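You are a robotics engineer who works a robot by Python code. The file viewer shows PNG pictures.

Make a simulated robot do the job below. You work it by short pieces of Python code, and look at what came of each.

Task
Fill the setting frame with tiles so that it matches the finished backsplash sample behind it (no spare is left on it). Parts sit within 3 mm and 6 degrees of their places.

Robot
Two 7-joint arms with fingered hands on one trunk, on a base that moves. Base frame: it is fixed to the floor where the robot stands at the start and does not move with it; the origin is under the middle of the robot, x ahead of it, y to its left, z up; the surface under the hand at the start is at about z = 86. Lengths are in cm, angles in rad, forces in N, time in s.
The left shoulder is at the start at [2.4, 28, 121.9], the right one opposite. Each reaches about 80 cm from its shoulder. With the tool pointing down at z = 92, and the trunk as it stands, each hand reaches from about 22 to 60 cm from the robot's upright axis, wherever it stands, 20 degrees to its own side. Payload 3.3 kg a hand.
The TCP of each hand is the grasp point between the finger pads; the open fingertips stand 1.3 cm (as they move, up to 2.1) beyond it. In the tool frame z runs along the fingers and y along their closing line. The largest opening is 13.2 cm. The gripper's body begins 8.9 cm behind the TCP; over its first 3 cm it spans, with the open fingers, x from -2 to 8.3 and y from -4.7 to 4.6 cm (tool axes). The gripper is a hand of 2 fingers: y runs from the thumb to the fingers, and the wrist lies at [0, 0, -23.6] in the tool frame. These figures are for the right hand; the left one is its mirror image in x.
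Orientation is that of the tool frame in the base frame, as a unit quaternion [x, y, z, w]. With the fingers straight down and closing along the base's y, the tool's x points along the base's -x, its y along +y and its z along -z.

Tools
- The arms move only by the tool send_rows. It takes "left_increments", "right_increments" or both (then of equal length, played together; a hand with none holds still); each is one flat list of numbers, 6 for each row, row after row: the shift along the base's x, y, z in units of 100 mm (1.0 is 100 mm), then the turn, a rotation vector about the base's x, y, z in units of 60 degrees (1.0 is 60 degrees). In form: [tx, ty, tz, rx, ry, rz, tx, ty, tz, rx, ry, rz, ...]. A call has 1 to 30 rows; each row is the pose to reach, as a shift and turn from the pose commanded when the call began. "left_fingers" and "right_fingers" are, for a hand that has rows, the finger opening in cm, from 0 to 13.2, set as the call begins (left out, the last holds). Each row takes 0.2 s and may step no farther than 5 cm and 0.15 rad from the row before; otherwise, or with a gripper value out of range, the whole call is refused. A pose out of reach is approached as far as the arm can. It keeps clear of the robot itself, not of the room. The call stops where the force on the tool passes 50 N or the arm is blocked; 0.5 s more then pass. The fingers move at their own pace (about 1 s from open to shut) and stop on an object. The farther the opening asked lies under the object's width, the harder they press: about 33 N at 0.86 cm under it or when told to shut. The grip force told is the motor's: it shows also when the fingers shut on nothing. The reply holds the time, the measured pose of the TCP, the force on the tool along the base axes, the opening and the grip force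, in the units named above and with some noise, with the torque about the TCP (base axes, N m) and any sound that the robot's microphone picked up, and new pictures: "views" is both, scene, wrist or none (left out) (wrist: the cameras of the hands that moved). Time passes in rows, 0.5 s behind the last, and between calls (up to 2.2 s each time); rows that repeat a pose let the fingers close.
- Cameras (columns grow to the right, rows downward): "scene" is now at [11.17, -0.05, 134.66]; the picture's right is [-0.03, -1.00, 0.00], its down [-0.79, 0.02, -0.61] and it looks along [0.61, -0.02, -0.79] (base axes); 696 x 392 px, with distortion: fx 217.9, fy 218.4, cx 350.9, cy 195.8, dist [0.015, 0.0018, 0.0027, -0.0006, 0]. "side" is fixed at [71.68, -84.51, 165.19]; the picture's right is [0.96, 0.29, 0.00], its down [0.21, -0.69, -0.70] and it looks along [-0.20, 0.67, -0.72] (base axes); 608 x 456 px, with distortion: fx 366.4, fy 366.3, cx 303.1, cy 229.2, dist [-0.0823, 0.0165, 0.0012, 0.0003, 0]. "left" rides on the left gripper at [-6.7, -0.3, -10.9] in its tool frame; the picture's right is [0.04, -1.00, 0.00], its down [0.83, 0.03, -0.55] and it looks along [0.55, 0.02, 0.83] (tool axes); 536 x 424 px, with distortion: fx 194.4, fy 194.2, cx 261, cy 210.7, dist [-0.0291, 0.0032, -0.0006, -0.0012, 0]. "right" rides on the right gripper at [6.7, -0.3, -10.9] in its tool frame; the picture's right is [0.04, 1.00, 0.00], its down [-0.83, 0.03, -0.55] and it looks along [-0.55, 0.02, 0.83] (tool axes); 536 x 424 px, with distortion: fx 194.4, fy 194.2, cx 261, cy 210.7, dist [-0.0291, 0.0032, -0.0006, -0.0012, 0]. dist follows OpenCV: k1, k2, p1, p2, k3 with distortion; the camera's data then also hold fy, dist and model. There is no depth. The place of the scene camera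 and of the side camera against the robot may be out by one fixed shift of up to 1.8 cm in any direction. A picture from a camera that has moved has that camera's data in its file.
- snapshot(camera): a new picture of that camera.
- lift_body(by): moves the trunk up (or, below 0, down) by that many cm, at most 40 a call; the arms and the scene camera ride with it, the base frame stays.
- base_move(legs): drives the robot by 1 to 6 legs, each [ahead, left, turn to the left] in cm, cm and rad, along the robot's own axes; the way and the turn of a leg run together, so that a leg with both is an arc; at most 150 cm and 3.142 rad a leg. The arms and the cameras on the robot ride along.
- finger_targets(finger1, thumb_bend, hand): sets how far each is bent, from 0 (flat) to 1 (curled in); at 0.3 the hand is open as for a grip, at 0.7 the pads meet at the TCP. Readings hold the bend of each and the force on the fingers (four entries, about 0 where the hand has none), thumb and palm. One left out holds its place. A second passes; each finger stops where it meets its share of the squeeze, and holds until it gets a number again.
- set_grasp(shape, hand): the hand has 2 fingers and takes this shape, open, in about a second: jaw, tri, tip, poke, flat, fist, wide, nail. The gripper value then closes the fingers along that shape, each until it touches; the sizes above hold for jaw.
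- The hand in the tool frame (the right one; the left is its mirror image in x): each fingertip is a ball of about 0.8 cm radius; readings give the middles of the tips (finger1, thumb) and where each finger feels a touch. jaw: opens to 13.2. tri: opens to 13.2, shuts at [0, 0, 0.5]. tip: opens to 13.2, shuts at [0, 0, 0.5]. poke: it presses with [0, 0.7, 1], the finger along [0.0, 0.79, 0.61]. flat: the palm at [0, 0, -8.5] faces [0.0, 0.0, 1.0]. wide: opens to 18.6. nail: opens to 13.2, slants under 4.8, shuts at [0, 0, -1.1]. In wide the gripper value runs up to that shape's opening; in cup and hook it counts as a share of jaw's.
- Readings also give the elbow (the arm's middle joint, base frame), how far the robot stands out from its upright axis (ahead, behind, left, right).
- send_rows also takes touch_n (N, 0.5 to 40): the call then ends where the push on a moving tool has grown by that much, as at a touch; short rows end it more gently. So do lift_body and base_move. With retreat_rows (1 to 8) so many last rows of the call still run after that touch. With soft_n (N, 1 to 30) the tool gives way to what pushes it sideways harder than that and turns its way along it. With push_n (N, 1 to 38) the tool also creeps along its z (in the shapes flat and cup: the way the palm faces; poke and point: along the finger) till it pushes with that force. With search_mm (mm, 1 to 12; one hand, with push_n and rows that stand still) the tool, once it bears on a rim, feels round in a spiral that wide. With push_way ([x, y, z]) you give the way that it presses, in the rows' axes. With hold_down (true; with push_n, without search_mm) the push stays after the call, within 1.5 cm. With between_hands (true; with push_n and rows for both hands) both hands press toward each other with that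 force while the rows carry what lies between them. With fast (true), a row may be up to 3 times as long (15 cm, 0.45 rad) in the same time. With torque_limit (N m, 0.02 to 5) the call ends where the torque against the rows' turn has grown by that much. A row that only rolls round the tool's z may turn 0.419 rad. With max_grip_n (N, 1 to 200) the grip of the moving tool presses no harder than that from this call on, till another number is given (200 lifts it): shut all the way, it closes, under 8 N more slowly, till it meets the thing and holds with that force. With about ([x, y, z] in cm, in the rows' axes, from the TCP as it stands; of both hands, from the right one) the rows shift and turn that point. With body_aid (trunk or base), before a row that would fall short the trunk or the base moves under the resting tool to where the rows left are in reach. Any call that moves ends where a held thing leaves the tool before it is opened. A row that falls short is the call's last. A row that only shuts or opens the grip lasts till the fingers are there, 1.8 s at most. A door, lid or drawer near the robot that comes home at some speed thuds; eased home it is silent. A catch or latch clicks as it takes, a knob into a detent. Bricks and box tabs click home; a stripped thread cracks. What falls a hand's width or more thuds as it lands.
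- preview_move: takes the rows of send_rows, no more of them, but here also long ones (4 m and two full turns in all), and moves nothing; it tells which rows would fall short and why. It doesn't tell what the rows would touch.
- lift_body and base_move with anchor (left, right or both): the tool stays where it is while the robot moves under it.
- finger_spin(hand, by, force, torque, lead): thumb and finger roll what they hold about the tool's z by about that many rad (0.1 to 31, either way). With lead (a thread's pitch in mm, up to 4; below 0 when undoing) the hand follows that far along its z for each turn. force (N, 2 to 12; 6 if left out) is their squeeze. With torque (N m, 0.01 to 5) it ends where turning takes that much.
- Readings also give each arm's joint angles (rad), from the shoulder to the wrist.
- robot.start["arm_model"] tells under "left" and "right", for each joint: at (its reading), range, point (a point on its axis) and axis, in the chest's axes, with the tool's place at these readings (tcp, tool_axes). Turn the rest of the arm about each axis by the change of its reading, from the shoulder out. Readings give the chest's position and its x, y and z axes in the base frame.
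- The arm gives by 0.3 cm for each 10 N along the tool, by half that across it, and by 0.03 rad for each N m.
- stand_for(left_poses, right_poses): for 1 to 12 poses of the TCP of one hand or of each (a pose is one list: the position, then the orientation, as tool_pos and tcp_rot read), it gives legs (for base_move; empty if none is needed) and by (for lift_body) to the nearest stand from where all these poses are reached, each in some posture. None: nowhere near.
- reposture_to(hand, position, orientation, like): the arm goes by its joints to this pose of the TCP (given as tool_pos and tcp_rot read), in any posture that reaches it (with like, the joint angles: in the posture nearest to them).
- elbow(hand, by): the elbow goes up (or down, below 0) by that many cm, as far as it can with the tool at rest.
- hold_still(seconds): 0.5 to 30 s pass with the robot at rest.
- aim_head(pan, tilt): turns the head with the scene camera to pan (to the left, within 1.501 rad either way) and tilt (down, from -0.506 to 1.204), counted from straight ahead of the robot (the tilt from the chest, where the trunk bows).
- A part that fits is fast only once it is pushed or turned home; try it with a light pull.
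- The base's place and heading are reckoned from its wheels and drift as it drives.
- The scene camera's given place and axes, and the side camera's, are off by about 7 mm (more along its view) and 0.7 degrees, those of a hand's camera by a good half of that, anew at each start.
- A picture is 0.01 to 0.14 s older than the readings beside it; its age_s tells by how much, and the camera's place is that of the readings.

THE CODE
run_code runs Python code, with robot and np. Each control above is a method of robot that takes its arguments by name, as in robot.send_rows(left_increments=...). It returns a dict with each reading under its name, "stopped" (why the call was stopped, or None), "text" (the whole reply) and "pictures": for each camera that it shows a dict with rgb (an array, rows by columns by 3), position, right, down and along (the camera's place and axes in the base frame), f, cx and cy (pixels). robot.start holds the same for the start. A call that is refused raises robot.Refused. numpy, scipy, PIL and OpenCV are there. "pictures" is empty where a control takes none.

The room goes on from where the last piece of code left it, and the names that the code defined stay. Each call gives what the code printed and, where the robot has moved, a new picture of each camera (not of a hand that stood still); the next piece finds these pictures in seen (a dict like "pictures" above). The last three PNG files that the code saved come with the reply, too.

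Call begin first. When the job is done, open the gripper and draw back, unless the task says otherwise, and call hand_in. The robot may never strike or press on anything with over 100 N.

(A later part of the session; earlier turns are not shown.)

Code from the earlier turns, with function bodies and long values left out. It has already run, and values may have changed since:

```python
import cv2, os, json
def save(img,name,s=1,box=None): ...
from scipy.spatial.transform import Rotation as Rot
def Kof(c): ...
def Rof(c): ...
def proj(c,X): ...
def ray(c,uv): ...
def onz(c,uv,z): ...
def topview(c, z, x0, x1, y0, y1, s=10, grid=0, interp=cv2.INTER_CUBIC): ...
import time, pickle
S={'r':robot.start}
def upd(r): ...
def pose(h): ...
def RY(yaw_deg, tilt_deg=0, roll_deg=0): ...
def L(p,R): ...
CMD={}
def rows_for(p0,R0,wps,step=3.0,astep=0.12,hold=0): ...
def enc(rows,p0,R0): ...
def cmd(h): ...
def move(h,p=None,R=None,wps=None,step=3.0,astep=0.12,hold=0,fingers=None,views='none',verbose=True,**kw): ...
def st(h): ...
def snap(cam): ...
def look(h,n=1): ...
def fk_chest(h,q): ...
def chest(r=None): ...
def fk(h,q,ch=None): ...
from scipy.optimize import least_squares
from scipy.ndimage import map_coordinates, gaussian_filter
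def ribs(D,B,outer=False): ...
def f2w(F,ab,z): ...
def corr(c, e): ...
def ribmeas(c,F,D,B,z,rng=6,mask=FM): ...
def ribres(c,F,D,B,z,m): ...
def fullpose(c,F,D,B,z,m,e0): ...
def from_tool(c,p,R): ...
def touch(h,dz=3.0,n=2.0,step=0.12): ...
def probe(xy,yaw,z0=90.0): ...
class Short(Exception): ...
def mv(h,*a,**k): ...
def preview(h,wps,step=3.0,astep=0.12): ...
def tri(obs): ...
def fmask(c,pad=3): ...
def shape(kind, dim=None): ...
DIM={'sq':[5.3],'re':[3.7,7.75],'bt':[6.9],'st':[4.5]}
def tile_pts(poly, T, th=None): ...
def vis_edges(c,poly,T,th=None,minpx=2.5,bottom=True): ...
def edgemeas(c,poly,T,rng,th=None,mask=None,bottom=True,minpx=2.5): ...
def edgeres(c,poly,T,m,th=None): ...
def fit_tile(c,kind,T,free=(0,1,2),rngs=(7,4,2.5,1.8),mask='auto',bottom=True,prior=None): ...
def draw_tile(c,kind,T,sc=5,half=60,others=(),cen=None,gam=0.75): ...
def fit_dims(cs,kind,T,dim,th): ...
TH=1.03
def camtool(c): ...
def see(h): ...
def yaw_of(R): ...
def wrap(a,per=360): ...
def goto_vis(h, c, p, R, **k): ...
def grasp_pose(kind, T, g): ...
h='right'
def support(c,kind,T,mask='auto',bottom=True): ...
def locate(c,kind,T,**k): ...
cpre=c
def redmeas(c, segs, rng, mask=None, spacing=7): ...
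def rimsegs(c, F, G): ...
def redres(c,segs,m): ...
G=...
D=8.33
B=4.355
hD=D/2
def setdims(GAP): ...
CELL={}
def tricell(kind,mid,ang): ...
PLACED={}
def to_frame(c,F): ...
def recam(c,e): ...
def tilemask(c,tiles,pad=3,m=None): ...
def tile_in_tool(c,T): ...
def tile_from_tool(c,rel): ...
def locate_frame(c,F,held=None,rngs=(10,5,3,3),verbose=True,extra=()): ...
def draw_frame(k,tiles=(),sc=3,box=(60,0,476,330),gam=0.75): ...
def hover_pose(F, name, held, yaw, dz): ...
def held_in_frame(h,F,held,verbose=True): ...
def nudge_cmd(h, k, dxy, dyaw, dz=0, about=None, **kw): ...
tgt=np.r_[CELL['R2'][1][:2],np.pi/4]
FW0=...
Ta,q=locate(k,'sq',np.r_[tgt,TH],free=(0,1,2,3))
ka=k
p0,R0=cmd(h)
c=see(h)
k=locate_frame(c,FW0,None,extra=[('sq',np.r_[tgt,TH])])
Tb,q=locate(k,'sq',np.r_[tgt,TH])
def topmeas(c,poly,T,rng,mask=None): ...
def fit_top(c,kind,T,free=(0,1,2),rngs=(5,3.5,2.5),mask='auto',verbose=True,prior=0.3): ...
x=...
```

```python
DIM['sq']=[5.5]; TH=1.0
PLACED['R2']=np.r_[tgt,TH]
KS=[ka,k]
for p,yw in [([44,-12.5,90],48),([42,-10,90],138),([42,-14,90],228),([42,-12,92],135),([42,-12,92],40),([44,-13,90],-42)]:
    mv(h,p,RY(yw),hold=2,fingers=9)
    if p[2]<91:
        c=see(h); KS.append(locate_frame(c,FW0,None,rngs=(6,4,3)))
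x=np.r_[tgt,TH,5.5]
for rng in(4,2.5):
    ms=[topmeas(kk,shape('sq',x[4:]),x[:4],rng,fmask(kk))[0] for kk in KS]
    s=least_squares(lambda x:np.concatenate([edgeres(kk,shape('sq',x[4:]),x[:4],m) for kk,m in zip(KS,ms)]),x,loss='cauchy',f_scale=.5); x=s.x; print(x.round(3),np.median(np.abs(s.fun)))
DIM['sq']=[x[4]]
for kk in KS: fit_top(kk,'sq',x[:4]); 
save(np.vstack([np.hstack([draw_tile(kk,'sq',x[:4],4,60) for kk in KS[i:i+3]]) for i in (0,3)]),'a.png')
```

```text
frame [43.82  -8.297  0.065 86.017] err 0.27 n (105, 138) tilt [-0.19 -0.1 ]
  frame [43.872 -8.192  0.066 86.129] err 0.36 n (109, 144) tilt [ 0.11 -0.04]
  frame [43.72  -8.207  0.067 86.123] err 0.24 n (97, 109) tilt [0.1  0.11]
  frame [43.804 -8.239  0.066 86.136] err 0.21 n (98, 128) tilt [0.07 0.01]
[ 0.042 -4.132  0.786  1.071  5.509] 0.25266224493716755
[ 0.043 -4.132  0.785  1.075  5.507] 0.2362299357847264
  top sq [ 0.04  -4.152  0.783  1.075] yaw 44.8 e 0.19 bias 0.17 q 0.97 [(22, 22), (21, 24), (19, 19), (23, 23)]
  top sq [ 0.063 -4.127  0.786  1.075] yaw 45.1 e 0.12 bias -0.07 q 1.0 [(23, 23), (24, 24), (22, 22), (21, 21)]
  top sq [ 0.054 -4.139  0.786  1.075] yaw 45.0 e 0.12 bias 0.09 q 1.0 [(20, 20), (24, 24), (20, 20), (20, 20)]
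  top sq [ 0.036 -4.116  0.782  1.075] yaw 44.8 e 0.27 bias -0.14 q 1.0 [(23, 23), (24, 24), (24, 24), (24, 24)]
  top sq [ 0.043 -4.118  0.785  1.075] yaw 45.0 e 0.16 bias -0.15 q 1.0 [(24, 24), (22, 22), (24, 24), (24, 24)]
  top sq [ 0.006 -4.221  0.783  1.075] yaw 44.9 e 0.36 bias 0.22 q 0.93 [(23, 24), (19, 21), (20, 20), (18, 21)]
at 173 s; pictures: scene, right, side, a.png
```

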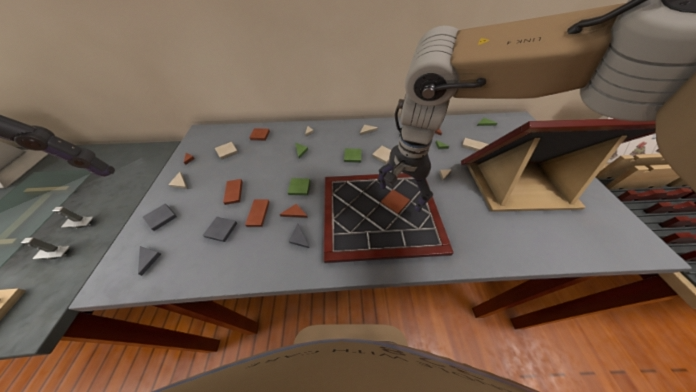

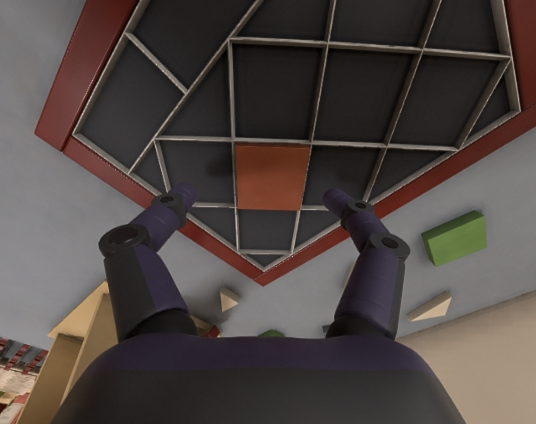

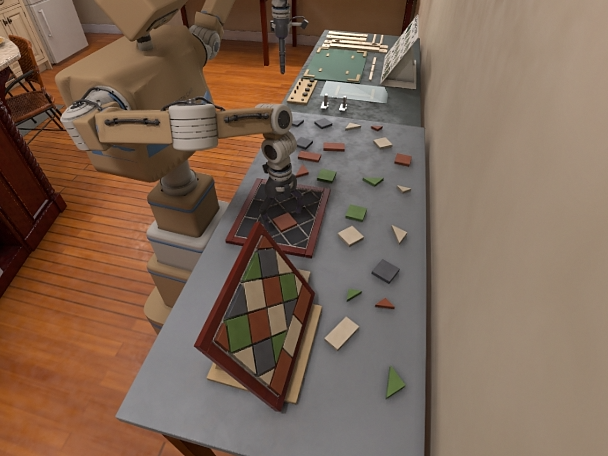

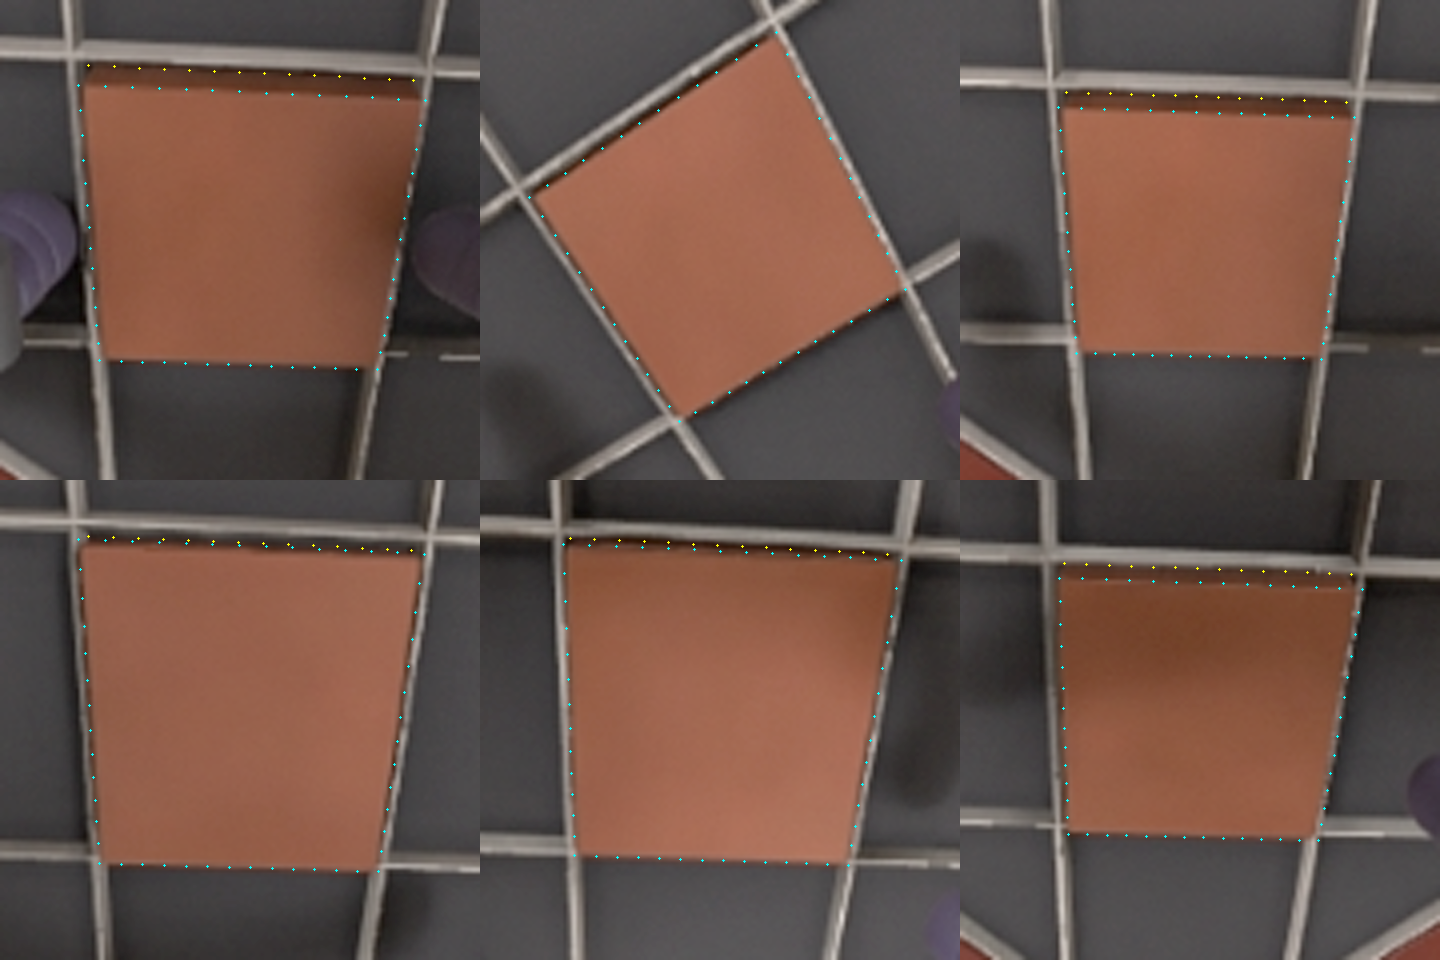

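```python
GAP=0.195; setdims(GAP); TH=1.03; SEAT=1.07; print(DIM)
for n,mid,ang in [('TL',(D,hD),180),('TR',(D,-hD),180),('SL',(0,1.5*D),-90),('SR',(0,-1.5*D),90),('BL',(-D,hD),0),('BR',(-D,-hD),0)]: CELL[n]=('bt',tricell('bt',mid,np.radians(ang)),CELL[n][2])
for n,mid,ang in [('cTL',(.75*D,1.25*D),45),('cTR',(.75*D,-1.25*D),-45),('cBL',(-.75*D,1.25*D),135),('cBR',(-.75*D,-1.25*D),-135)]: CELL[n]=('st',tricell('st',mid,np.radians(ang)),CELL[n][2])
PLACED['R2']=x[:4].copy()
FW0=np.array([43.8,-8.25,0.0662,86.05]); FREF=FW0.copy(); ZTOP=86.05
LOOSE={'greyBT1':('bt',34.2,11.2,110),'redBT':('bt',41.5,13.5,-3),'greenSQ1':('sq',50,13.6,-1),'redRE1':('re',41.2,22.9,90),'redRE2':('re',48.2,31.3,-77),
'greySQ1':('sq',36.6,30.5,-15),'greySQ2':('sq',40.2,46.4,43),'greyBT2':('bt',29.7,43.5,-62),'creamBT1':('bt',51.8,47.2,121),'redST1':('st',61.5,48.8,-80),
'creamSQ1':('sq',65.5,39.5,35),'redSQ':('sq',73.5,30.3,0),'greenBT1':('bt',65.3,15,-77),'creamST1':('st',75.5,13.6,-93),'greenSQ2':('sq',62.7,-1.8,0),
'creamSQ2':('sq',63.2,-11.6,42),'creamBT2':('bt',76.5,-7,21),'greySQ3':('sq',74.2,-21.2,-20),'redST2':('st',75.5,-31,100),'greenST':('st',67.5,-31,130),
'creamST2':('st',55.3,-28.3,45),'creamRE':('re',68.5,-43,-27),'greenBT2':('bt',80.5,-51,0)}
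def coarse_tile(c,kind,T,rad=2.5,dyaw=20,s=8):
    poly=shape(kind); R=rad+5.5
    x0,x1,y0,y1=T[0]-R,T[0]+R,T[1]-R,T[1]+R
    im=np.sqrt(topview(c,T[3],x0,x1,y0,y1,s,interp=cv2.INTER_LINEAR).astype(np.float32)*255); im=cv2.GaussianBlur(im,(0,0),0.7)
    mk=dict(c); mk['rgb']=(1-fmask(c))*np.uint8(255) if 'hand' in c else np.full(c['rgb'].shape[:2],255,np.uint8)
    val=topview(mk,T[3],x0,x1,y0,y1,s,interp=cv2.INTER_LINEAR)>250
    o=np.arange(-int(rad*s),int(rad*s)+1); OI,OJ=np.meshgrid(o,o,indexing='ij'); best=(-1,)
    for yw in T[2]+np.radians(np.arange(-dyaw,dyaw+.1,2.5)):
        Rm=np.array([[np.cos(yw),-np.sin(yw)],[np.sin(yw),np.cos(yw)]]); V=poly@Rm.T; sc=0; ins=[]; insv=[]
        for i in range(len(V)):
            a,b=V[i],V[(i+1)%len(V)]; d=(b-a)/np.linalg.norm(b-a); n=np.array([d[1],-d[0]]); num=0; den=0
            for t in np.linspace(.15,.85,7):
                pi=a+(b-a)*t-n*0.2; po=a+(b-a)*t+n*0.2
                ii=(np.round((R-pi[0])*s-.5).astype(int)+OI,np.round((R-pi[1])*s-.5).astype(int)+OJ); oo=(np.round((R-po[0])*s-.5).astype(int)+OI,np.round((R-po[1])*s-.5).astype(int)+OJ)
                w=(val[ii]&val[oo])[...,None]; num=num+w*(im[ii]-im[oo]); den=den+w; ins.append(im[ii]); insv.append(w)
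            g=num/np.maximum(den,2.5); lum=g.mean(-1,keepdims=True); sc=sc+np.log(3+np.sqrt(lum[...,0]**2+6*((g-lum)**2).sum(-1)))
        ins=np.array(ins); w=np.array(insv); mu=(ins*w).sum(0)/np.maximum(w.sum(0),1); sd=np.sqrt((((ins-mu)**2)*w).sum(0).mean(-1)/np.maximum(w.sum(0)[...,0],1))
        sc=np.exp(sc/len(V))/(1+sd/10)
        i,j=np.unravel_index(np.argmax(sc),sc.shape)
        if sc[i,j]>best[0]: best=(sc[i,j],np.array([T[0]-o[i]/s,T[1]-o[j]/s,yw,T[3]]),mu[i,j]**2/255)
    return best
def coarse_frame(c,F,held=None,rad=3.5,s=8):
    k=to_frame(c,F); mask=fmask(c,5)
    if held is not None: mask=tilemask(k,[(held[0],tile_from_tool(k,held[1]))],6,mask)
    R=22; im=topview(k,0.35,-R,R,-R,R,s,interp=cv2.INTER_LINEAR).astype(np.float32); red=np.clip((im[...,0]-im[...,1])/(im[...,0]+im[...,1]+25),0,0.25)
    mk=dict(k); mk['rgb']=(1-mask)*np.uint8(255); val=topview(mk,0.35,-R,R,-R,R,s,interp=cv2.INTER_LINEAR)>250
    w=G[1]; cs=np.array([(D+w,1.5*D+w),(-D-B-w,1.5*D+w),(-D-B-w,-1.5*D-w),(D+w,-1.5*D-w)])
    o=np.arange(-int(rad*s),int(rad*s)+1); OI,OJ=np.meshgrid(o,o,indexing='ij'); best=(-1,)
    for yw in np.radians(np.arange(-4,4.1,0.5)):
        V=cs@np.array([[np.cos(yw),-np.sin(yw)],[np.sin(yw),np.cos(yw)]]).T; sc=0
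        for i in range(4):
            a,b=V[i],V[(i+1)%4]; d=(b-a)/np.linalg.norm(b-a); n=np.array([d[1],-d[0]])
            for t in np.linspace(.03,.97,24):
                for dd in (0.2,0.6):
                    pi=a+(b-a)*t-n*dd; po=a+(b-a)*t+n*dd
                    ii=(np.round((R-pi[0])*s-.5).astype(int)+OI,np.round((R-pi[1])*s-.5).astype(int)+OJ); oo=(np.round((R-po[0])*s-.5).astype(int)+OI,np.round((R-po[1])*s-.5).astype(int)+OJ)
                    sc=sc+(val[ii]&val[oo])*(red[ii]-red[oo])
        i,j=np.unravel_index(np.argmax(sc),sc.shape)
        if sc[i,j]>best[0]: best=(sc[i,j],np.r_[f2w(F,[-o[i]/s,-o[j]/s],0)[:2],F[2]+yw,F[3]])
    return best
def base():
    return np.array(S['r']['robot x, y, heading'],float)
def ref2now(xy,yaw=0):
    # start coordinates -> present base frame, by way of the frame's pose
    d=FW0[2]-FREF[2]; v=Rot.from_euler('z',d).apply(np.r_[np.array(xy[:2])-FREF[:2],0])[:2]
    return FW0[:2]+v,yaw+d
def now2ref(xy,yaw=0):
    d=FREF[2]-FW0[2]; v=Rot.from_euler('z',d).apply(np.r_[np.array(xy[:2])-FW0[:2],0])[:2]
    return FREF[:2]+v,yaw+d
def drive(legs):
    r=upd(robot.base_move(legs=[[float(v) for v in l] for l in legs])); CMD.clear()
    print('  base',r['robot x, y, heading'],r['stopped'])
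    if r['stopped']: raise Short(r['text'])
    return r
def go_stand(x,y,hd,turn_first=None):
    xy,hd=ref2now([x,y],np.radians(hd)); b=base(); dh=hd-b[2]; d=xy-b[:2]; legs=[]
    if turn_first is None: turn_first=dh>0
    H=hd if turn_first else b[2]
    tr=[d[0]*np.cos(H)+d[1]*np.sin(H),-d[0]*np.sin(H)+d[1]*np.cos(H),0]
    if np.linalg.norm(d)>1.2: legs.append(tr)
    if abs(dh)>0.035: legs.insert(0 if turn_first else len(legs),[0,0,dh])
    if legs: drive(legs)
t=time.time(); print(coarse_frame(c,FW0+[1.5,-2,0.02,0]),time.time()-t)
t=time.time(); print(coarse_tile(c,'sq',np.array([62.7,-1.8,0,ZTOP])),time.time()-t)
mv(h,[40,-14,98],RY(10),hold=1)
go_stand(5,16,10,turn_first=False)
print(S['r']['text'])
c=see(h); sc_,F=coarse_frame(c,FW0); print(sc_,F); k=locate_frame(c,F); FW0=k['F']
save(draw_frame(k,[],2.5,(0,0,536,340)),'a.png')
```

```text
{'sq': [np.float64(5.500199487283941)], 're': [3.9650000000000003, 7.94], 'bt': [np.float64(7.388456710674493)], 'st': [np.float64(4.948656197958433)]}
(np.float32(20.45913), array([43.88245457, -8.36504245,  0.06002006, 86.05      ])) 0.8877382278442383
(np.float64(37.9503899054757), array([63.7       , -1.05      , -0.04363323, 86.05      ]), array([100.44479419, 119.64329185,  69.53132183])) 0.21335315704345703
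  base [4.82, 16.68, 0.17] None
time: 177.8
left_tool_pos: [25.6, 58.95, 113.78]
left_tcp_rot: [-0.246, 0.969, 0.001, -0.004]
left_force: [0.9, 0.5, 0.1]
left_ft_torque: [0.01, 0.0, 0.0]
left_gripper_width: 13.21
left_finger_force: 0.0
left_shape: jaw
left_bend: [0.3, 0.3]
left_finger forces: [0.0, 0.0, 0.0, 0.1, 0.0, 0.0]
left_fingertips: [[-0.09, 7.48, 0.53], [0.0, -7.5, 0.5]]
left_joint angles: [2.978, 0.829, -2.452, 2.108, -1.475, 0.826, -1.899]
left_elbow: [4.96, 65.91, 141.73]
right_tool_pos: [46.67, 9.77, 97.96]
right_tcp_rot: [-0.169, 0.986, 0.001, 0.0]
right_force: [-0.5, 0.1, 1.0]
right_ft_torque: [-0.03, 0.0, -0.05]
right_gripper_width: 8.74
right_finger_force: 0.1
right_shape: jaw
right_bend: [0.43, 0.44]
right_finger forces: [0.0, 0.0, 0.0, 0.0, 0.1, 0.1]
right_fingertips: [[0.02, 5.22, 0.51], [0.0, -5.25, 0.52]]
right_joint angles: [2.044, 0.211, -1.967, 1.663, -1.234, 0.41, 1.264]
right_elbow: [39.2, -9.13, 133.12]
trunk travel left (down, up): [-49.6, 26.5]
robot x, y, heading: [4.82, 16.68, 0.17]
stands out: [44.0, 29.9, 55.9, 37.7]
chest position: [5.57, 16.99, 121.5]
chest axes: [[0.9852, 0.1699, -0.0238], [-0.17, 0.9855, -0.0013], [0.0233, 0.0053, 0.9997]]
head pan, tilt: [0.0, 0.901]
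16.683687 [43.90818828 -7.99227865  0.0662     86.05      ]
  frame [43.858 -8.115  0.066 86.109] err 0.13 n (59, 72) tilt [-0.05  0.16]
at 178 s; pictures: scene, right, left, side, a.png
```

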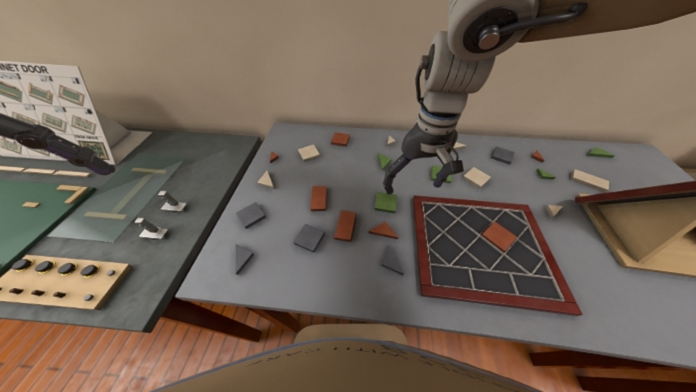

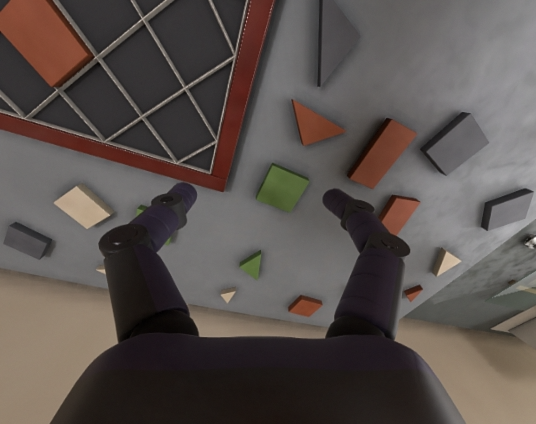

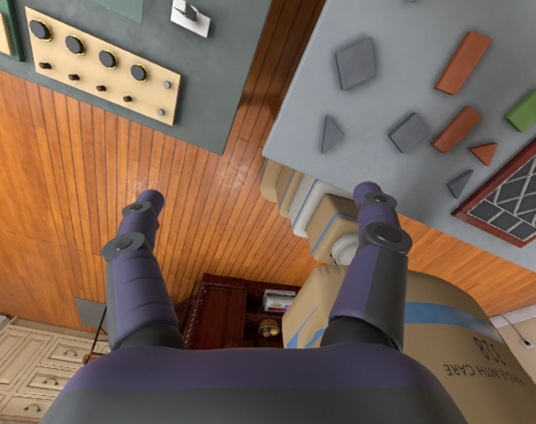

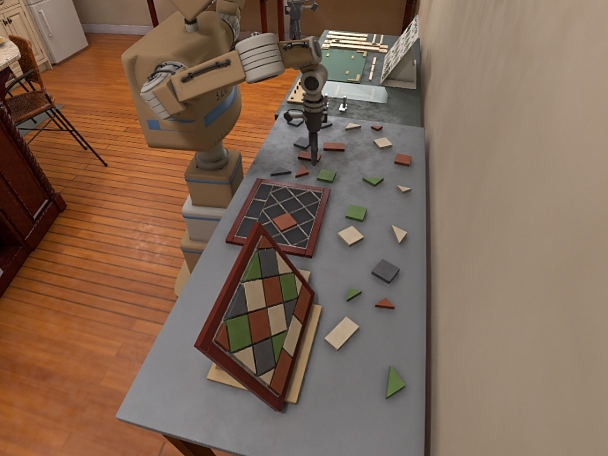

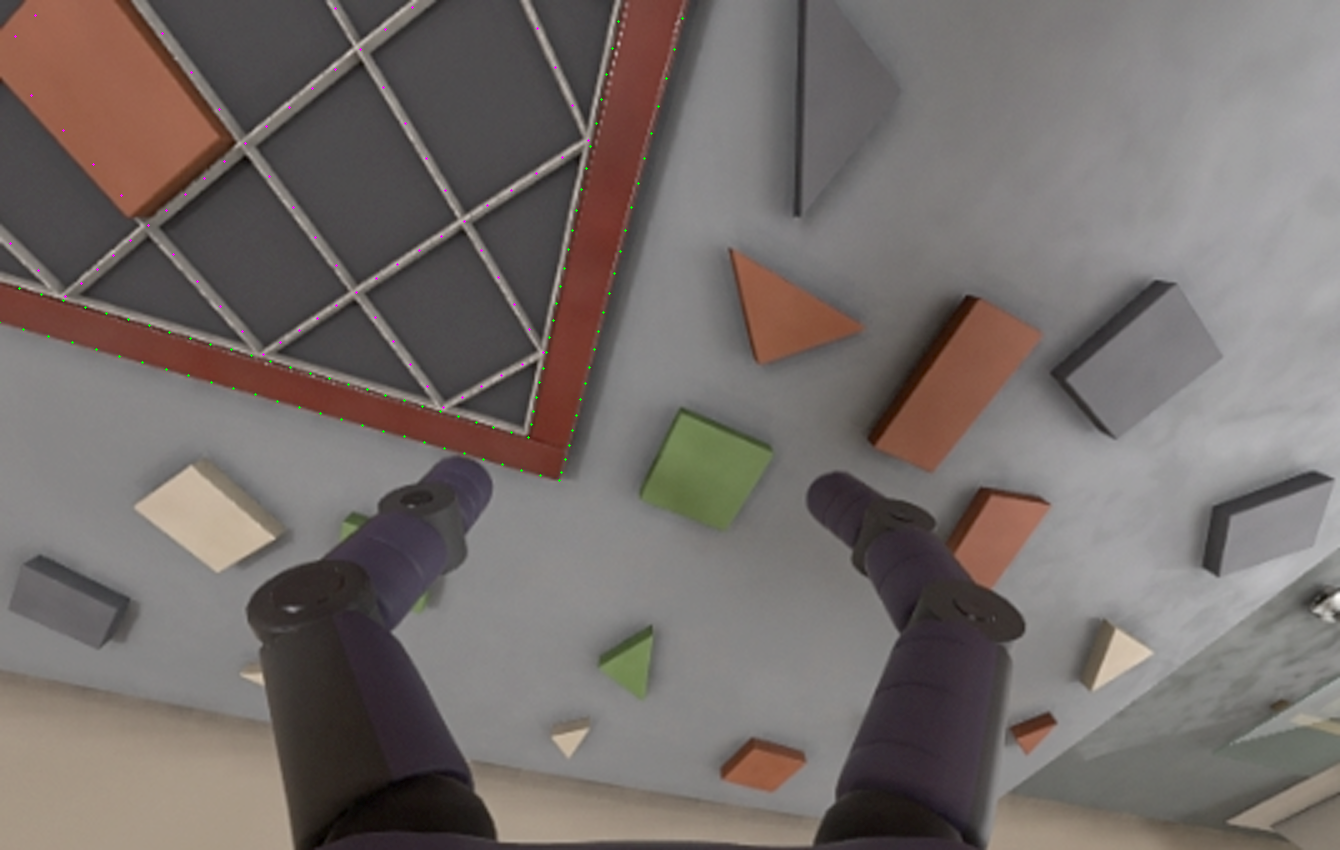

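```python
def shoulder():
    cp,cR=chest(); return cp+cR@np.array([1.62,-28.22,0.04])
def unw(psi,xy,sh=None):
    sh=shoulder() if sh is None else sh; a=np.degrees(np.arctan2(xy[1]-sh[1],xy[0]-sh[0]))
    rel=(psi-a+122)%360-122; return a+rel,rel
def tilt_of(R): return np.degrees(np.arcsin(np.clip(-R.apply([1,0,0])[2],-1,1)))
def ypath(h,pts,tilt=0):
    # pts: (p,yaw[,tilt]); keeps joint 7 inside its range
    p0,R0=cmd(h); y0=unw(yaw_of(R0),p0)[0]; t0=tilt_of(R0); wps=[]
    for pt in pts:
        p=np.array(pt[0],float); y=unw(pt[1],p)[0]; t1=pt[2] if len(pt)>2 else tilt; n=int(max(1,np.ceil(abs(y-y0)/60)))
        for i in range(1,n+1): wps.append((p0+(p-p0)*i/n,RY(y0+(y-y0)*i/n,t0+(t1-t0)*i/n)))
        p0,y0,t0=p,y,t1
    return wps
def can(h,wps):
    r=preview(h,wps); k=[x for x in r if 'short' in x]
    return (not k),(r[k[0]] if k else '')
def go(h,pts,tilt=0,**kw):
    wps=ypath(h,pts,tilt); ok,why=can(h,wps)
    if not ok: raise Short('preview: '+why)
    kw.setdefault('hold',2); kw.setdefault('step',2.5)
    return mv(h,wps=wps,**kw)
print([round(tilt_of(RY(30,t)),1) for t in(-10,10)])
def grasps(kind):
    d=DIM[kind][0]
    if kind=='sq': return [((0,0),a,d) for a in(0,90,180,270)]
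    if kind=='re': return [((0,0),a,d) for a in(90,270)]+[((0,0),a,DIM['re'][1]) for a in(0,180)]
    H=d/2; out=[]
    for sg in(1,-1):
        a=-67.5*sg; v=np.array([-H/3,sg*H])+(1.0515*H-0.306+0.03)*np.array([np.cos(np.radians(a)),np.sin(np.radians(a))])
        out+=[(tuple(v),a,0.871*H-0.12),(tuple(v),a+180,0.871*H-0.12)]
    return out
def balls(kind,T,g,extra=0):
    xy,yw=grasp_pose(kind,T,g); a=np.radians(yw+90); u=np.array([np.cos(a),np.sin(a)])*((g[2]+extra)/2+0.8)
    return xy+u,xy-u
def polydist(V,p): return -cv2.pointPolygonTest(V.astype(np.float32),(float(p[0]),float(p[1])),True)
def seat_h(p):
    # height of the ball's lowest point when it rests at p (frame coords)
    z=0; f=lambda d,top:(top-(0.8-np.sqrt(0.64-max(d,0)**2))) if d<0.8 else 0
    for a,b in ribs(D,B,True):
        t=np.clip((p-a)@(b-a)/((b-a)@(b-a)),0,1); z=max(z,f(np.linalg.norm(p-a-t*(b-a))-0.05,0.5))
    if abs(p[1])>1.5*D or p[0]>D or p[0]<-D-B: z=max(z,0.5)
    for n,T in PLACED.items(): z=max(z,f(polydist(tile_pts(shape(CELL[n][0]),T)[0][:,:2],p),SEAT))
    return z
def loose_T(name):
    kind,x,y,a=LOOSE[name]; xy,yw=ref2now([x,y],np.radians(a)); return kind,np.r_[xy,yw,ZTOP]
def sh_at(stand):
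    xy,hd=ref2now(stand[:2],np.radians(stand[2])); return np.r_[xy+Rot.from_euler('z',hd).apply([2.5,-28.2,0])[:2],121.8]
def options(name,cell,pick_st,place_st):
    kind,T=loose_T(name); out=[]
    obst=[tile_pts(shape(loose_T(n)[0]),loose_T(n)[1])[0][:,:2] for n in LOOSE if n!=name]
    w=G[1]; obst.append(f2w(FW0,np.array([(D+w,1.5*D+w),(-D-B-w,1.5*D+w),(-D-B-w,-1.5*D-w),(D+w,-1.5*D-w)]),0)[:,:2])
    for gi,g in enumerate(grasps(kind)):
        xy,yw=grasp_pose(kind,T,g); rel=unw(yw,xy,sh_at(pick_st))[1]
        clr=min(polydist(V,b) for V in obst for b in balls(kind,T,g,1.6))-0.8
        for s_ in {'sq':(0,90,180,270),'re':(0,180)}.get(kind,(0,)):
            Tc=CELL[cell][1]+[0,0,np.radians(s_)]; ab,y2=grasp_pose(kind,Tc,g); y2+=np.degrees(FW0[2])
            rel2=unw(y2,f2w(FW0,ab,0)[:2],sh_at(place_st))[1]
            hz=max(seat_h(b) for b in balls(kind,Tc,g))
            cost=hz*10+abs(rel-20)/90+abs(rel2-20)/90+50*(not -92<rel<205)+50*(not -92<rel2<205)+20*(clr<0.6)+(3 if xy[0]>70 and abs(wrap(yw))>80 else 0)+(20 if xy[0]>70 and abs(wrap(yw))>115 else 0)
            out.append((round(cost,2),gi,s_,round(wrap(yw)),round(rel),round(wrap(y2)),round(rel2),round(hz,2),round(clr,1)))
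    return sorted(out)
SP=(5,16.5,10)
def approach(name,gi,tilt=0):
    kind,T=loose_T(name); g=grasps(kind)[gi]; xy,yw=grasp_pose(kind,T,g); back=np.array([np.cos(np.radians(yw)),np.sin(np.radians(yw))])
    p0,_=cmd(h); z=max(p0[2],93)
    go(h,[(np.r_[p0[:2],z],yaw_of(cmd(h)[1]),tilt_of(cmd(h)[1])),(np.r_[xy,z],yw),(np.r_[xy,92],yw)],tilt,fingers=min(13,g[2]+4.5))
    c=see(h); sc_,T1,col=coarse_tile(c,kind,T); print('  coarse',round(sc_,1),(T1-T).round(2),col.round())
    T,q=fit_top(c,kind,T1)
    if q<0.7: save(draw_tile(c,kind,T,5,90),'a.png'); raise Short('bad fit')
    xy,yw=grasp_pose(kind,T,g)
    goto_vis(h,c,np.r_[xy,ZTOP+2.3],RY(yw,tilt),hold=2,step=1.5,fingers=g[2]+2.6)
    c=see(h); T,q=fit_top(c,kind,T,rngs=(6,4,2.5))
    if q<0.7: save(draw_tile(c,kind,T,5,90),'a.png'); raise Short('bad fit')
    xy,yw=grasp_pose(kind,T,g); zt=ZTOP-1.0+0.8+0.5*np.cos(np.radians(tilt)); off=RY(yw,tilt).apply([0,0,0.5])[:2]
    goto_vis(h,c,np.r_[xy-off,zt+0.6],RY(yw,tilt),hold=1,step=0.8,fingers=g[2]+1.8)
    r=touch(h,1.5,1.5,0.07)
    if not r['stopped']: raise Short('no touch')
    c=see(h); T[3]=c['tp'][2]+(ZTOP-zt); T,q=fit_top(c,kind,T,rngs=(6,4,2.5)); T4,q4=fit_top(c,kind,T,free=(0,1,2,3))
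    xy,yw=grasp_pose(kind,T,g); e=Rot.from_euler('z',-yw,degrees=True).apply(np.r_[xy-off-c['tp'][:2],0])[:2]
    print('  touch z',c['tp'][2].round(2),'top-tool',(T4[3]-c['tp'][2]).round(2),'err along,across',e.round(2),'yaw',round(wrap(yw-yaw_of(c['tR'])),1))
    return dict(name=name,kind=kind,g=g,T=T,T4=T4,c=c,e=e,q=q,tilt=tilt,off=off)
print(options('greyBT1','BR',SP,SP)); print(options('greyBT1','TL',SP,SP))
```

```text
[np.float64(10.0), np.float64(-10.0)]
[(np.float64(4.48), 0, 0, 42, -3, -64, -60, np.float64(0.33), 2.2), (np.float64(5.21), 2, 0, 177, 132, 71, 77, np.float64(0.33), 1.7), (np.float64(6.19), 1, 0, -138, 177, 116, 120, np.float64(0.33), 2.2), (np.float64(55.46), 3, 0, -3, -48, -109, -103, np.float64(0.33), 1.7)]
[(np.float64(6.2), 3, 0, -3, -48, 71, 60, 0.5, 1.7), (np.float64(6.22), 0, 0, 42, -3, 116, 106, 0.5, 2.2), (np.float64(7.78), 1, 0, -138, 177, -64, -74, 0.5, 2.2), (np.float64(57.8), 2, 0, 177, 132, -109, -120, 0.5, 1.7)]
at 178 s; pictures: none, as the robot has not moved
```

```python
def tilt_of(R): return np.degrees(np.arcsin(np.clip(R.apply([1,0,0])[2],-1,1)))
A=approach('greyBT1',0); st(h)
save(draw_tile(A['c'],A['kind'],A['T4'],6,80),'a.png')
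```

```text
coarse 12.7 [0.25 1.25 0.17 0.  ] [78. 76. 78.]
  top bt [34.333 12.444  2.09  86.05 ] yaw 119.7 e 0.15 bias 0.07 q 0.91 [(17, 17), (23, 23), (11, 16)]
  top bt [34.313 12.37   2.083 86.05 ] yaw 119.4 e 0.29 bias 0.33 q 0.98 [(21, 21), (24, 24), (19, 20)]
  top bt [34.388 12.413  2.083 86.01 ] yaw 119.3 e 0.47 bias 0.41 q 1.0 [(24, 24), (24, 24), (22, 22)]
  top bt [34.447 12.525  2.085 85.76 ] yaw 119.5 e 0.06 bias 0.0 q 1.0 [(23, 23), (24, 24), (22, 22)]
  touch z 86.31 top-tool -0.55 err along,across [-0.23  0.01] yaw -0.1
right t 185.1 p [34.3  12.52 86.52] ypr [52.  -0.1  0.3] F [-0.3, -0.9, -0.3] w 5.02 gf 0.0 q [1.798, 0.058, -2.007, 2.026, -1.096, 0.0, 1.187]
at 185 s; pictures: scene, right, side, a.png
```

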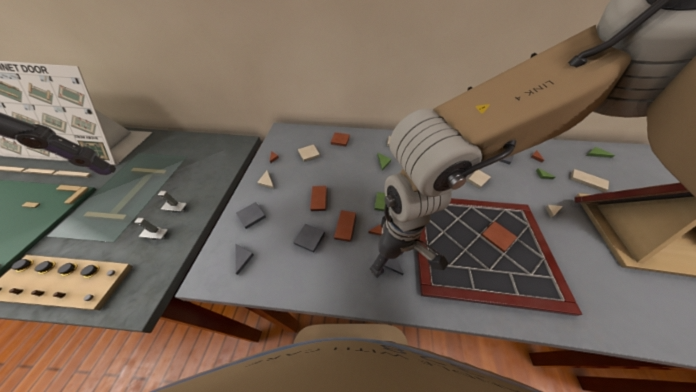

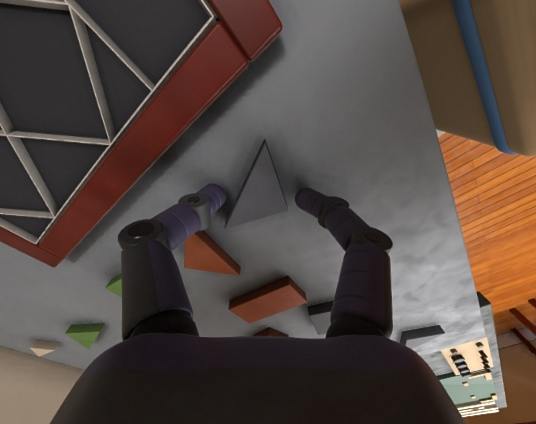

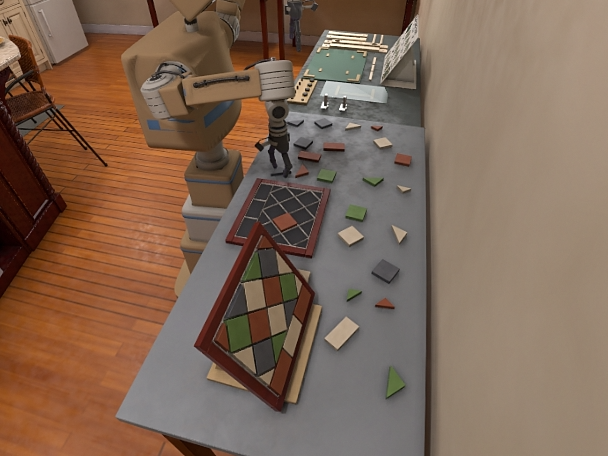

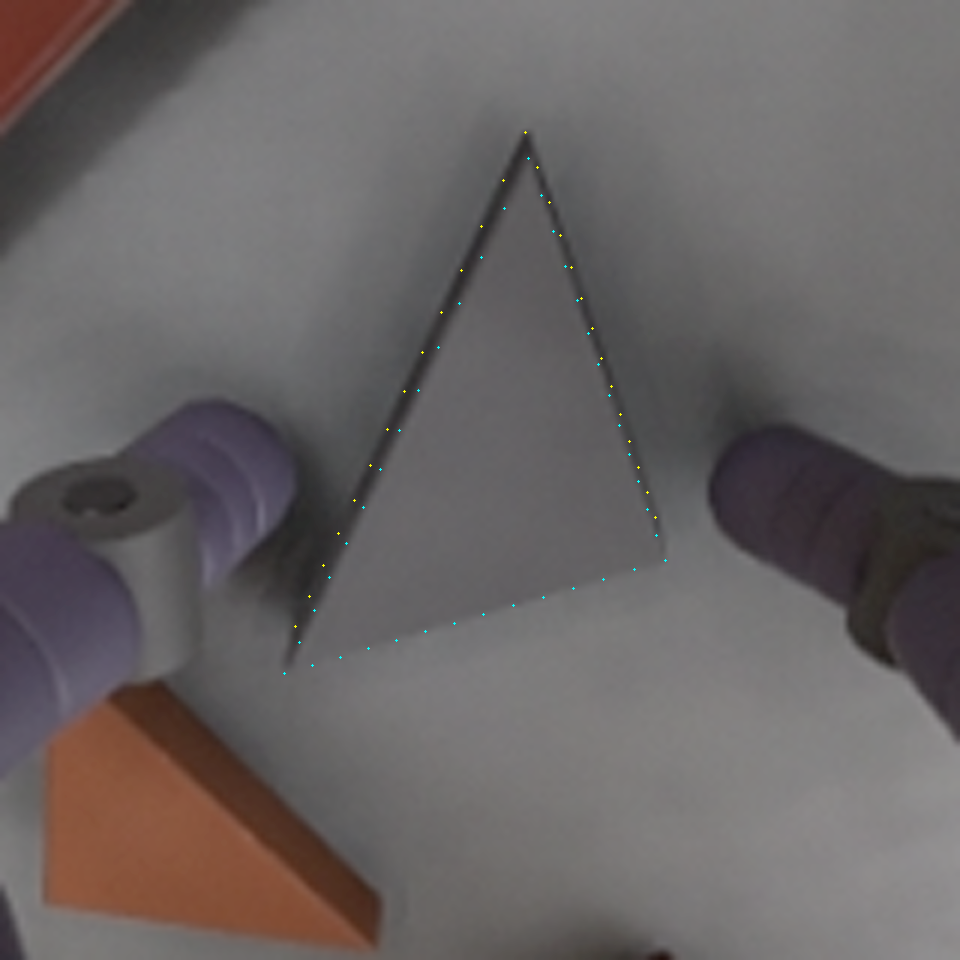

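```python
def close_lift(A,force=7,up=0.2):
    kind=A['kind']; c0=A['c']; T=A['T'].copy(); g=A['g']
    T[3]=c0['tp'][2]-0.05+0.7-0.5*np.cos(np.radians(A['tilt']))-0.5
    T,q=fit_top(c0,kind,T,rngs=(4,2.5),verbose=False)
    xy,yw=grasp_pose(kind,T,g); d=xy-A['off']-c0['tp'][:2]
    if np.linalg.norm(d)>0.6: raise Short('off by %s'%d)
    p,R=cmd(h); mv(h,p+np.r_[d if np.linalg.norm(d)>0.12 else d*0,up],R,hold=1)
    r=mv(h,hold=4,fingers=0,max_grip_n=force)
    c=see(h); xy2=c['tp'][:2]+A['off']; Tg=T.copy(); a=np.radians(yw+90); u=np.array([np.cos(a),np.sin(a)]); Tg[:2]+=u*((xy2-xy)@u)
    T,q=fit_top(c,kind,Tg,rngs=(7,4,2.5)); rel=tile_in_tool(c,T)
    print('  width',r[h+'_gripper_width'],'exp',round(g[2],2),'force',r[h+'_finger_force'],'rise',(c['tp'][2]-c0['tp'][2]).round(2),'in tool',rel[0].round(2))
    if abs(r[h+'_gripper_width']-g[2]+0.3)>0.6 or q<0.7: save(draw_tile(c,kind,T,6,80),'a.png'); raise Short('bad grip')
    p,R=cmd(h); mv(h,p+[0,0,3.5],R,hold=2,step=0.8)
    c2=see(h); T1=tile_from_tool(c2,rel); T2,q=fit_top(c2,kind,T1,rngs=(4,2.5)); print('  after lift: shift',(T2-T1)[:3].round(3),'w',S['r'][h+'_gripper_width'])
    im=np.hstack([draw_tile(c,kind,T,4,75),draw_tile(c2,kind,T1,4,75)])
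    LOOSE_DONE[A['name']]=LOOSE.pop(A['name'],None)
    if q<0.7: save(im,'a.png'); raise Short('moved in grip')
    return (kind,rel),im,c,c2
LOOSE_DONE={}
held,im,cg,cl_=close_lift(A); save(im,'a.png',1.3)
```

```text
top bt [34.303 12.581  2.082 85.96 ] yaw 119.3 e 0.12 bias 0.15 q 0.98 [(17, 17), (13, 14), (21, 21)]
  width 2.89 exp 3.1 force 5.4 rise 0.36 in tool [-0.39 -0.28  0.71]
  ! right stopped: stopped in row 5 (right hand): the held thing left the tool; the commanded pose is now the measured one err [-0.02 -0.07 -1.58] 0.0
Traceback (most recent call last):
  File "code38", line 21, in <module>
    held,im,cg,cl_=close_lift(A); save(im,'a.png',1.3)
                   ~~~~~~~~~~^^^
  File "code38", line 14, in close_lift
    p,R=cmd(h); mv(h,p+[0,0,3.5],R,hold=2,step=0.8)
                ~~^^^^^^^^^^^^^^^^^^^^^^^^^^^^^^^^^
  File "code14", line 6, in mv
    if h not in CMD: raise Short(r['text'][:600])
                     ^^^^^^^^^^^^^^^^^^^^^^^^^^^^
Short: time: 189.2
left_tool_pos: [25.65, 58.93, 113.77]
left_tcp_rot: [-0.246, 0.969, 0.001, -0.003]
left_force: [0.6, 1.6, 0.1]
left_ft_torque: [-0.02, 0.01, -0.03]
left_gripper_width: 13.21
left_finger_force: 0.0
left_shape: jaw
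left_bend: [0.3, 0.3]
left_finger forces: [0.1, 0.1, 0.0, 0.1, 0.1, 0.0]
left_fingertips: [[-0.09, 7.48, 0.53], [0.0, -7.5, 0.5]]
left_joint angles: [2.976, 0.827, -2.45, 2.108, -1.475, 0.826, -1.899]
left_elbow: [5.12, 65.82, 141.67]
right_tool_pos: [34.14, 12.3, 88.64]
right_tcp_rot: [-0.438, 0.899, 0.002, 0.002]
right_force: [-0.6, 0.6, 0.4]
right_ft_torque: [0.02, 0.03
at 189 s; pictures: scene, right, side
```

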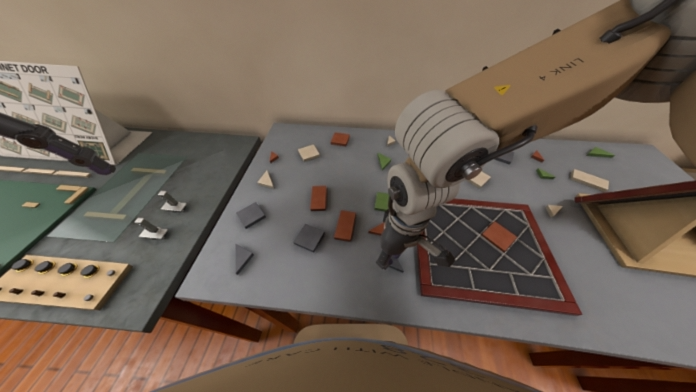

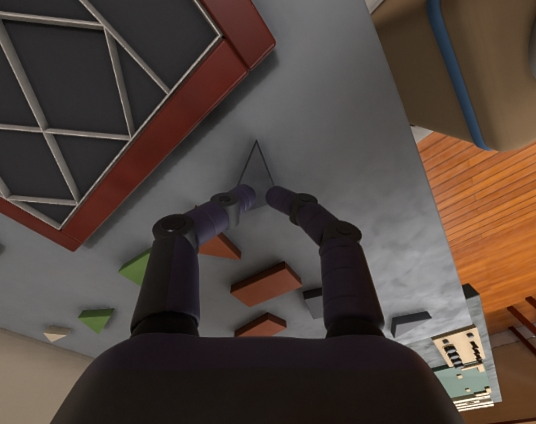

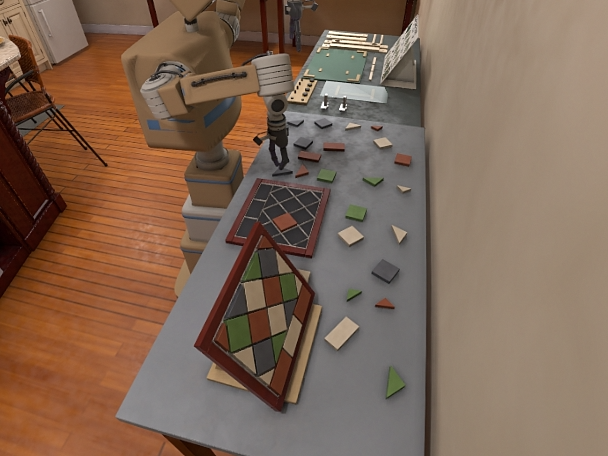

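```python
LOOSE['greyBT1']=('bt',34.3,12.4,119.4)
def close_lift(A,force=7):
    kind=A['kind']; c0=A['c']; T=A['T'].copy(); g=A['g']
    dz=0.15-0.5*np.cos(np.radians(A['tilt']))
    T[3]=c0['tp'][2]+dz
    T,q=fit_top(c0,kind,T,rngs=(4,2.5),verbose=False)
    xy,yw=grasp_pose(kind,T,g); d=xy-A['off']-c0['tp'][:2]
    e=Rot.from_euler('z',-yw,degrees=True).apply(np.r_[d,0])[:2]
    if np.linalg.norm(d)>0.9: raise Short('off by %s'%d)
    if abs(e[0])>0.17 or abs(e[1])>0.35:
        p,R=cmd(h); mv(h,p+np.r_[d,0.5],R,hold=1); r=touch(h,1.2,1.5,0.07)
        if not r['stopped']: raise Short('no touch')
        c0=see(h); T[3]=c0['tp'][2]+dz; T,q=fit_top(c0,kind,T,rngs=(6,4,2.5),verbose=False)
        xy,yw=grasp_pose(kind,T,g); d=xy-A['off']-c0['tp'][:2]; e=Rot.from_euler('z',-yw,degrees=True).apply(np.r_[d,0])[:2]
    r=mv(h,hold=4,fingers=0,max_grip_n=force)
    c=see(h); xy2=c['tp'][:2]+A['off']; Tg=T.copy(); a=np.radians(yw+90); u=np.array([np.cos(a),np.sin(a)]); Tg[:2]+=u*((xy2-xy)@u)
    T,q=fit_top(c,kind,Tg,rngs=(7,4,2.5)); rel=tile_in_tool(c,T)
    print('  err',e.round(2),'width',r[h+'_gripper_width'],'exp',round(g[2],2),'force',r[h+'_finger_force'],'F',r[h+'_force'],'rise',(c['tp'][2]-c0['tp'][2]).round(2),'in tool',rel[0].round(2))
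    if abs(r[h+'_gripper_width']-g[2]+0.3)>0.6 or q<0.7: save(draw_tile(c,kind,T,6,80),'a.png'); raise Short('bad grip')
    p,R=cmd(h); mv(h,p+[0,0,3.5],R,hold=2,step=0.7)
    c2=see(h); T1=tile_from_tool(c2,rel); T2,q=fit_top(c2,kind,T1,rngs=(4,2.5)); print('  after lift: shift',(T2-T1)[:3].round(3),'w',S['r'][h+'_gripper_width'])
    im=np.hstack([draw_tile(c,kind,T,4,75),draw_tile(c2,kind,T1,4,75)])
    LOOSE_DONE[A['name']]=LOOSE.pop(A['name'],None)
    S['held']=(kind,rel); S['cg']=c; S['cl']=c2
    if q<0.7: save(im,'a.png'); raise Short('moved in grip')
    return (kind,rel),im,c,c2
A=approach('greyBT1',0)
held,im,cg,cl_=close_lift(A); save(im,'a.png',1.3)
```

```text
coarse 10.9 [0.62 0.12 0.04 0.  ] [75. 73. 74.]
  top bt [34.89  12.504  2.113 86.05 ] yaw 121.1 e 0.07 bias 0.01 q 0.84 [(18, 18), (24, 24), (7, 16)]
  top bt [34.882 12.488  2.112 86.05 ] yaw 121.0 e 0.19 bias 0.13 q 0.94 [(21, 21), (24, 24), (16, 20)]
  top bt [34.79  12.498  2.108 86.103] yaw 120.8 e 0.5 bias 0.44 q 1.0 [(24, 24), (24, 24), (22, 22)]
  top bt [34.851 12.623  2.112 85.83 ] yaw 121.0 e 0.06 bias 0.0 q 1.0 [(23, 23), (24, 24), (21, 21)]
  touch z 86.4 top-tool -0.57 err along,across [-0.15 -0.03] yaw -0.4
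  top bt [34.785 12.624  2.109 86.053] yaw 120.9 e 0.21 bias 0.25 q 0.94 [(16, 16), (11, 14), (22, 22)]
  err [-0.12 -0.02] width 3.04 exp 3.1 force 3.3 F [0.8, 0.3, 0.2] rise -0.02 in tool [-0.23 -0.25  0.33]
  top bt [34.699 12.679  2.119 89.668  0.    -0.001] yaw 121.4 e 0.11 bias 0.12 q 0.85 [(11, 16), (15, 16), (20, 22)]
  after lift: shift [-0.093  0.009  0.009] w 3.04
at 198 s; pictures: scene, right, side, a.png
```

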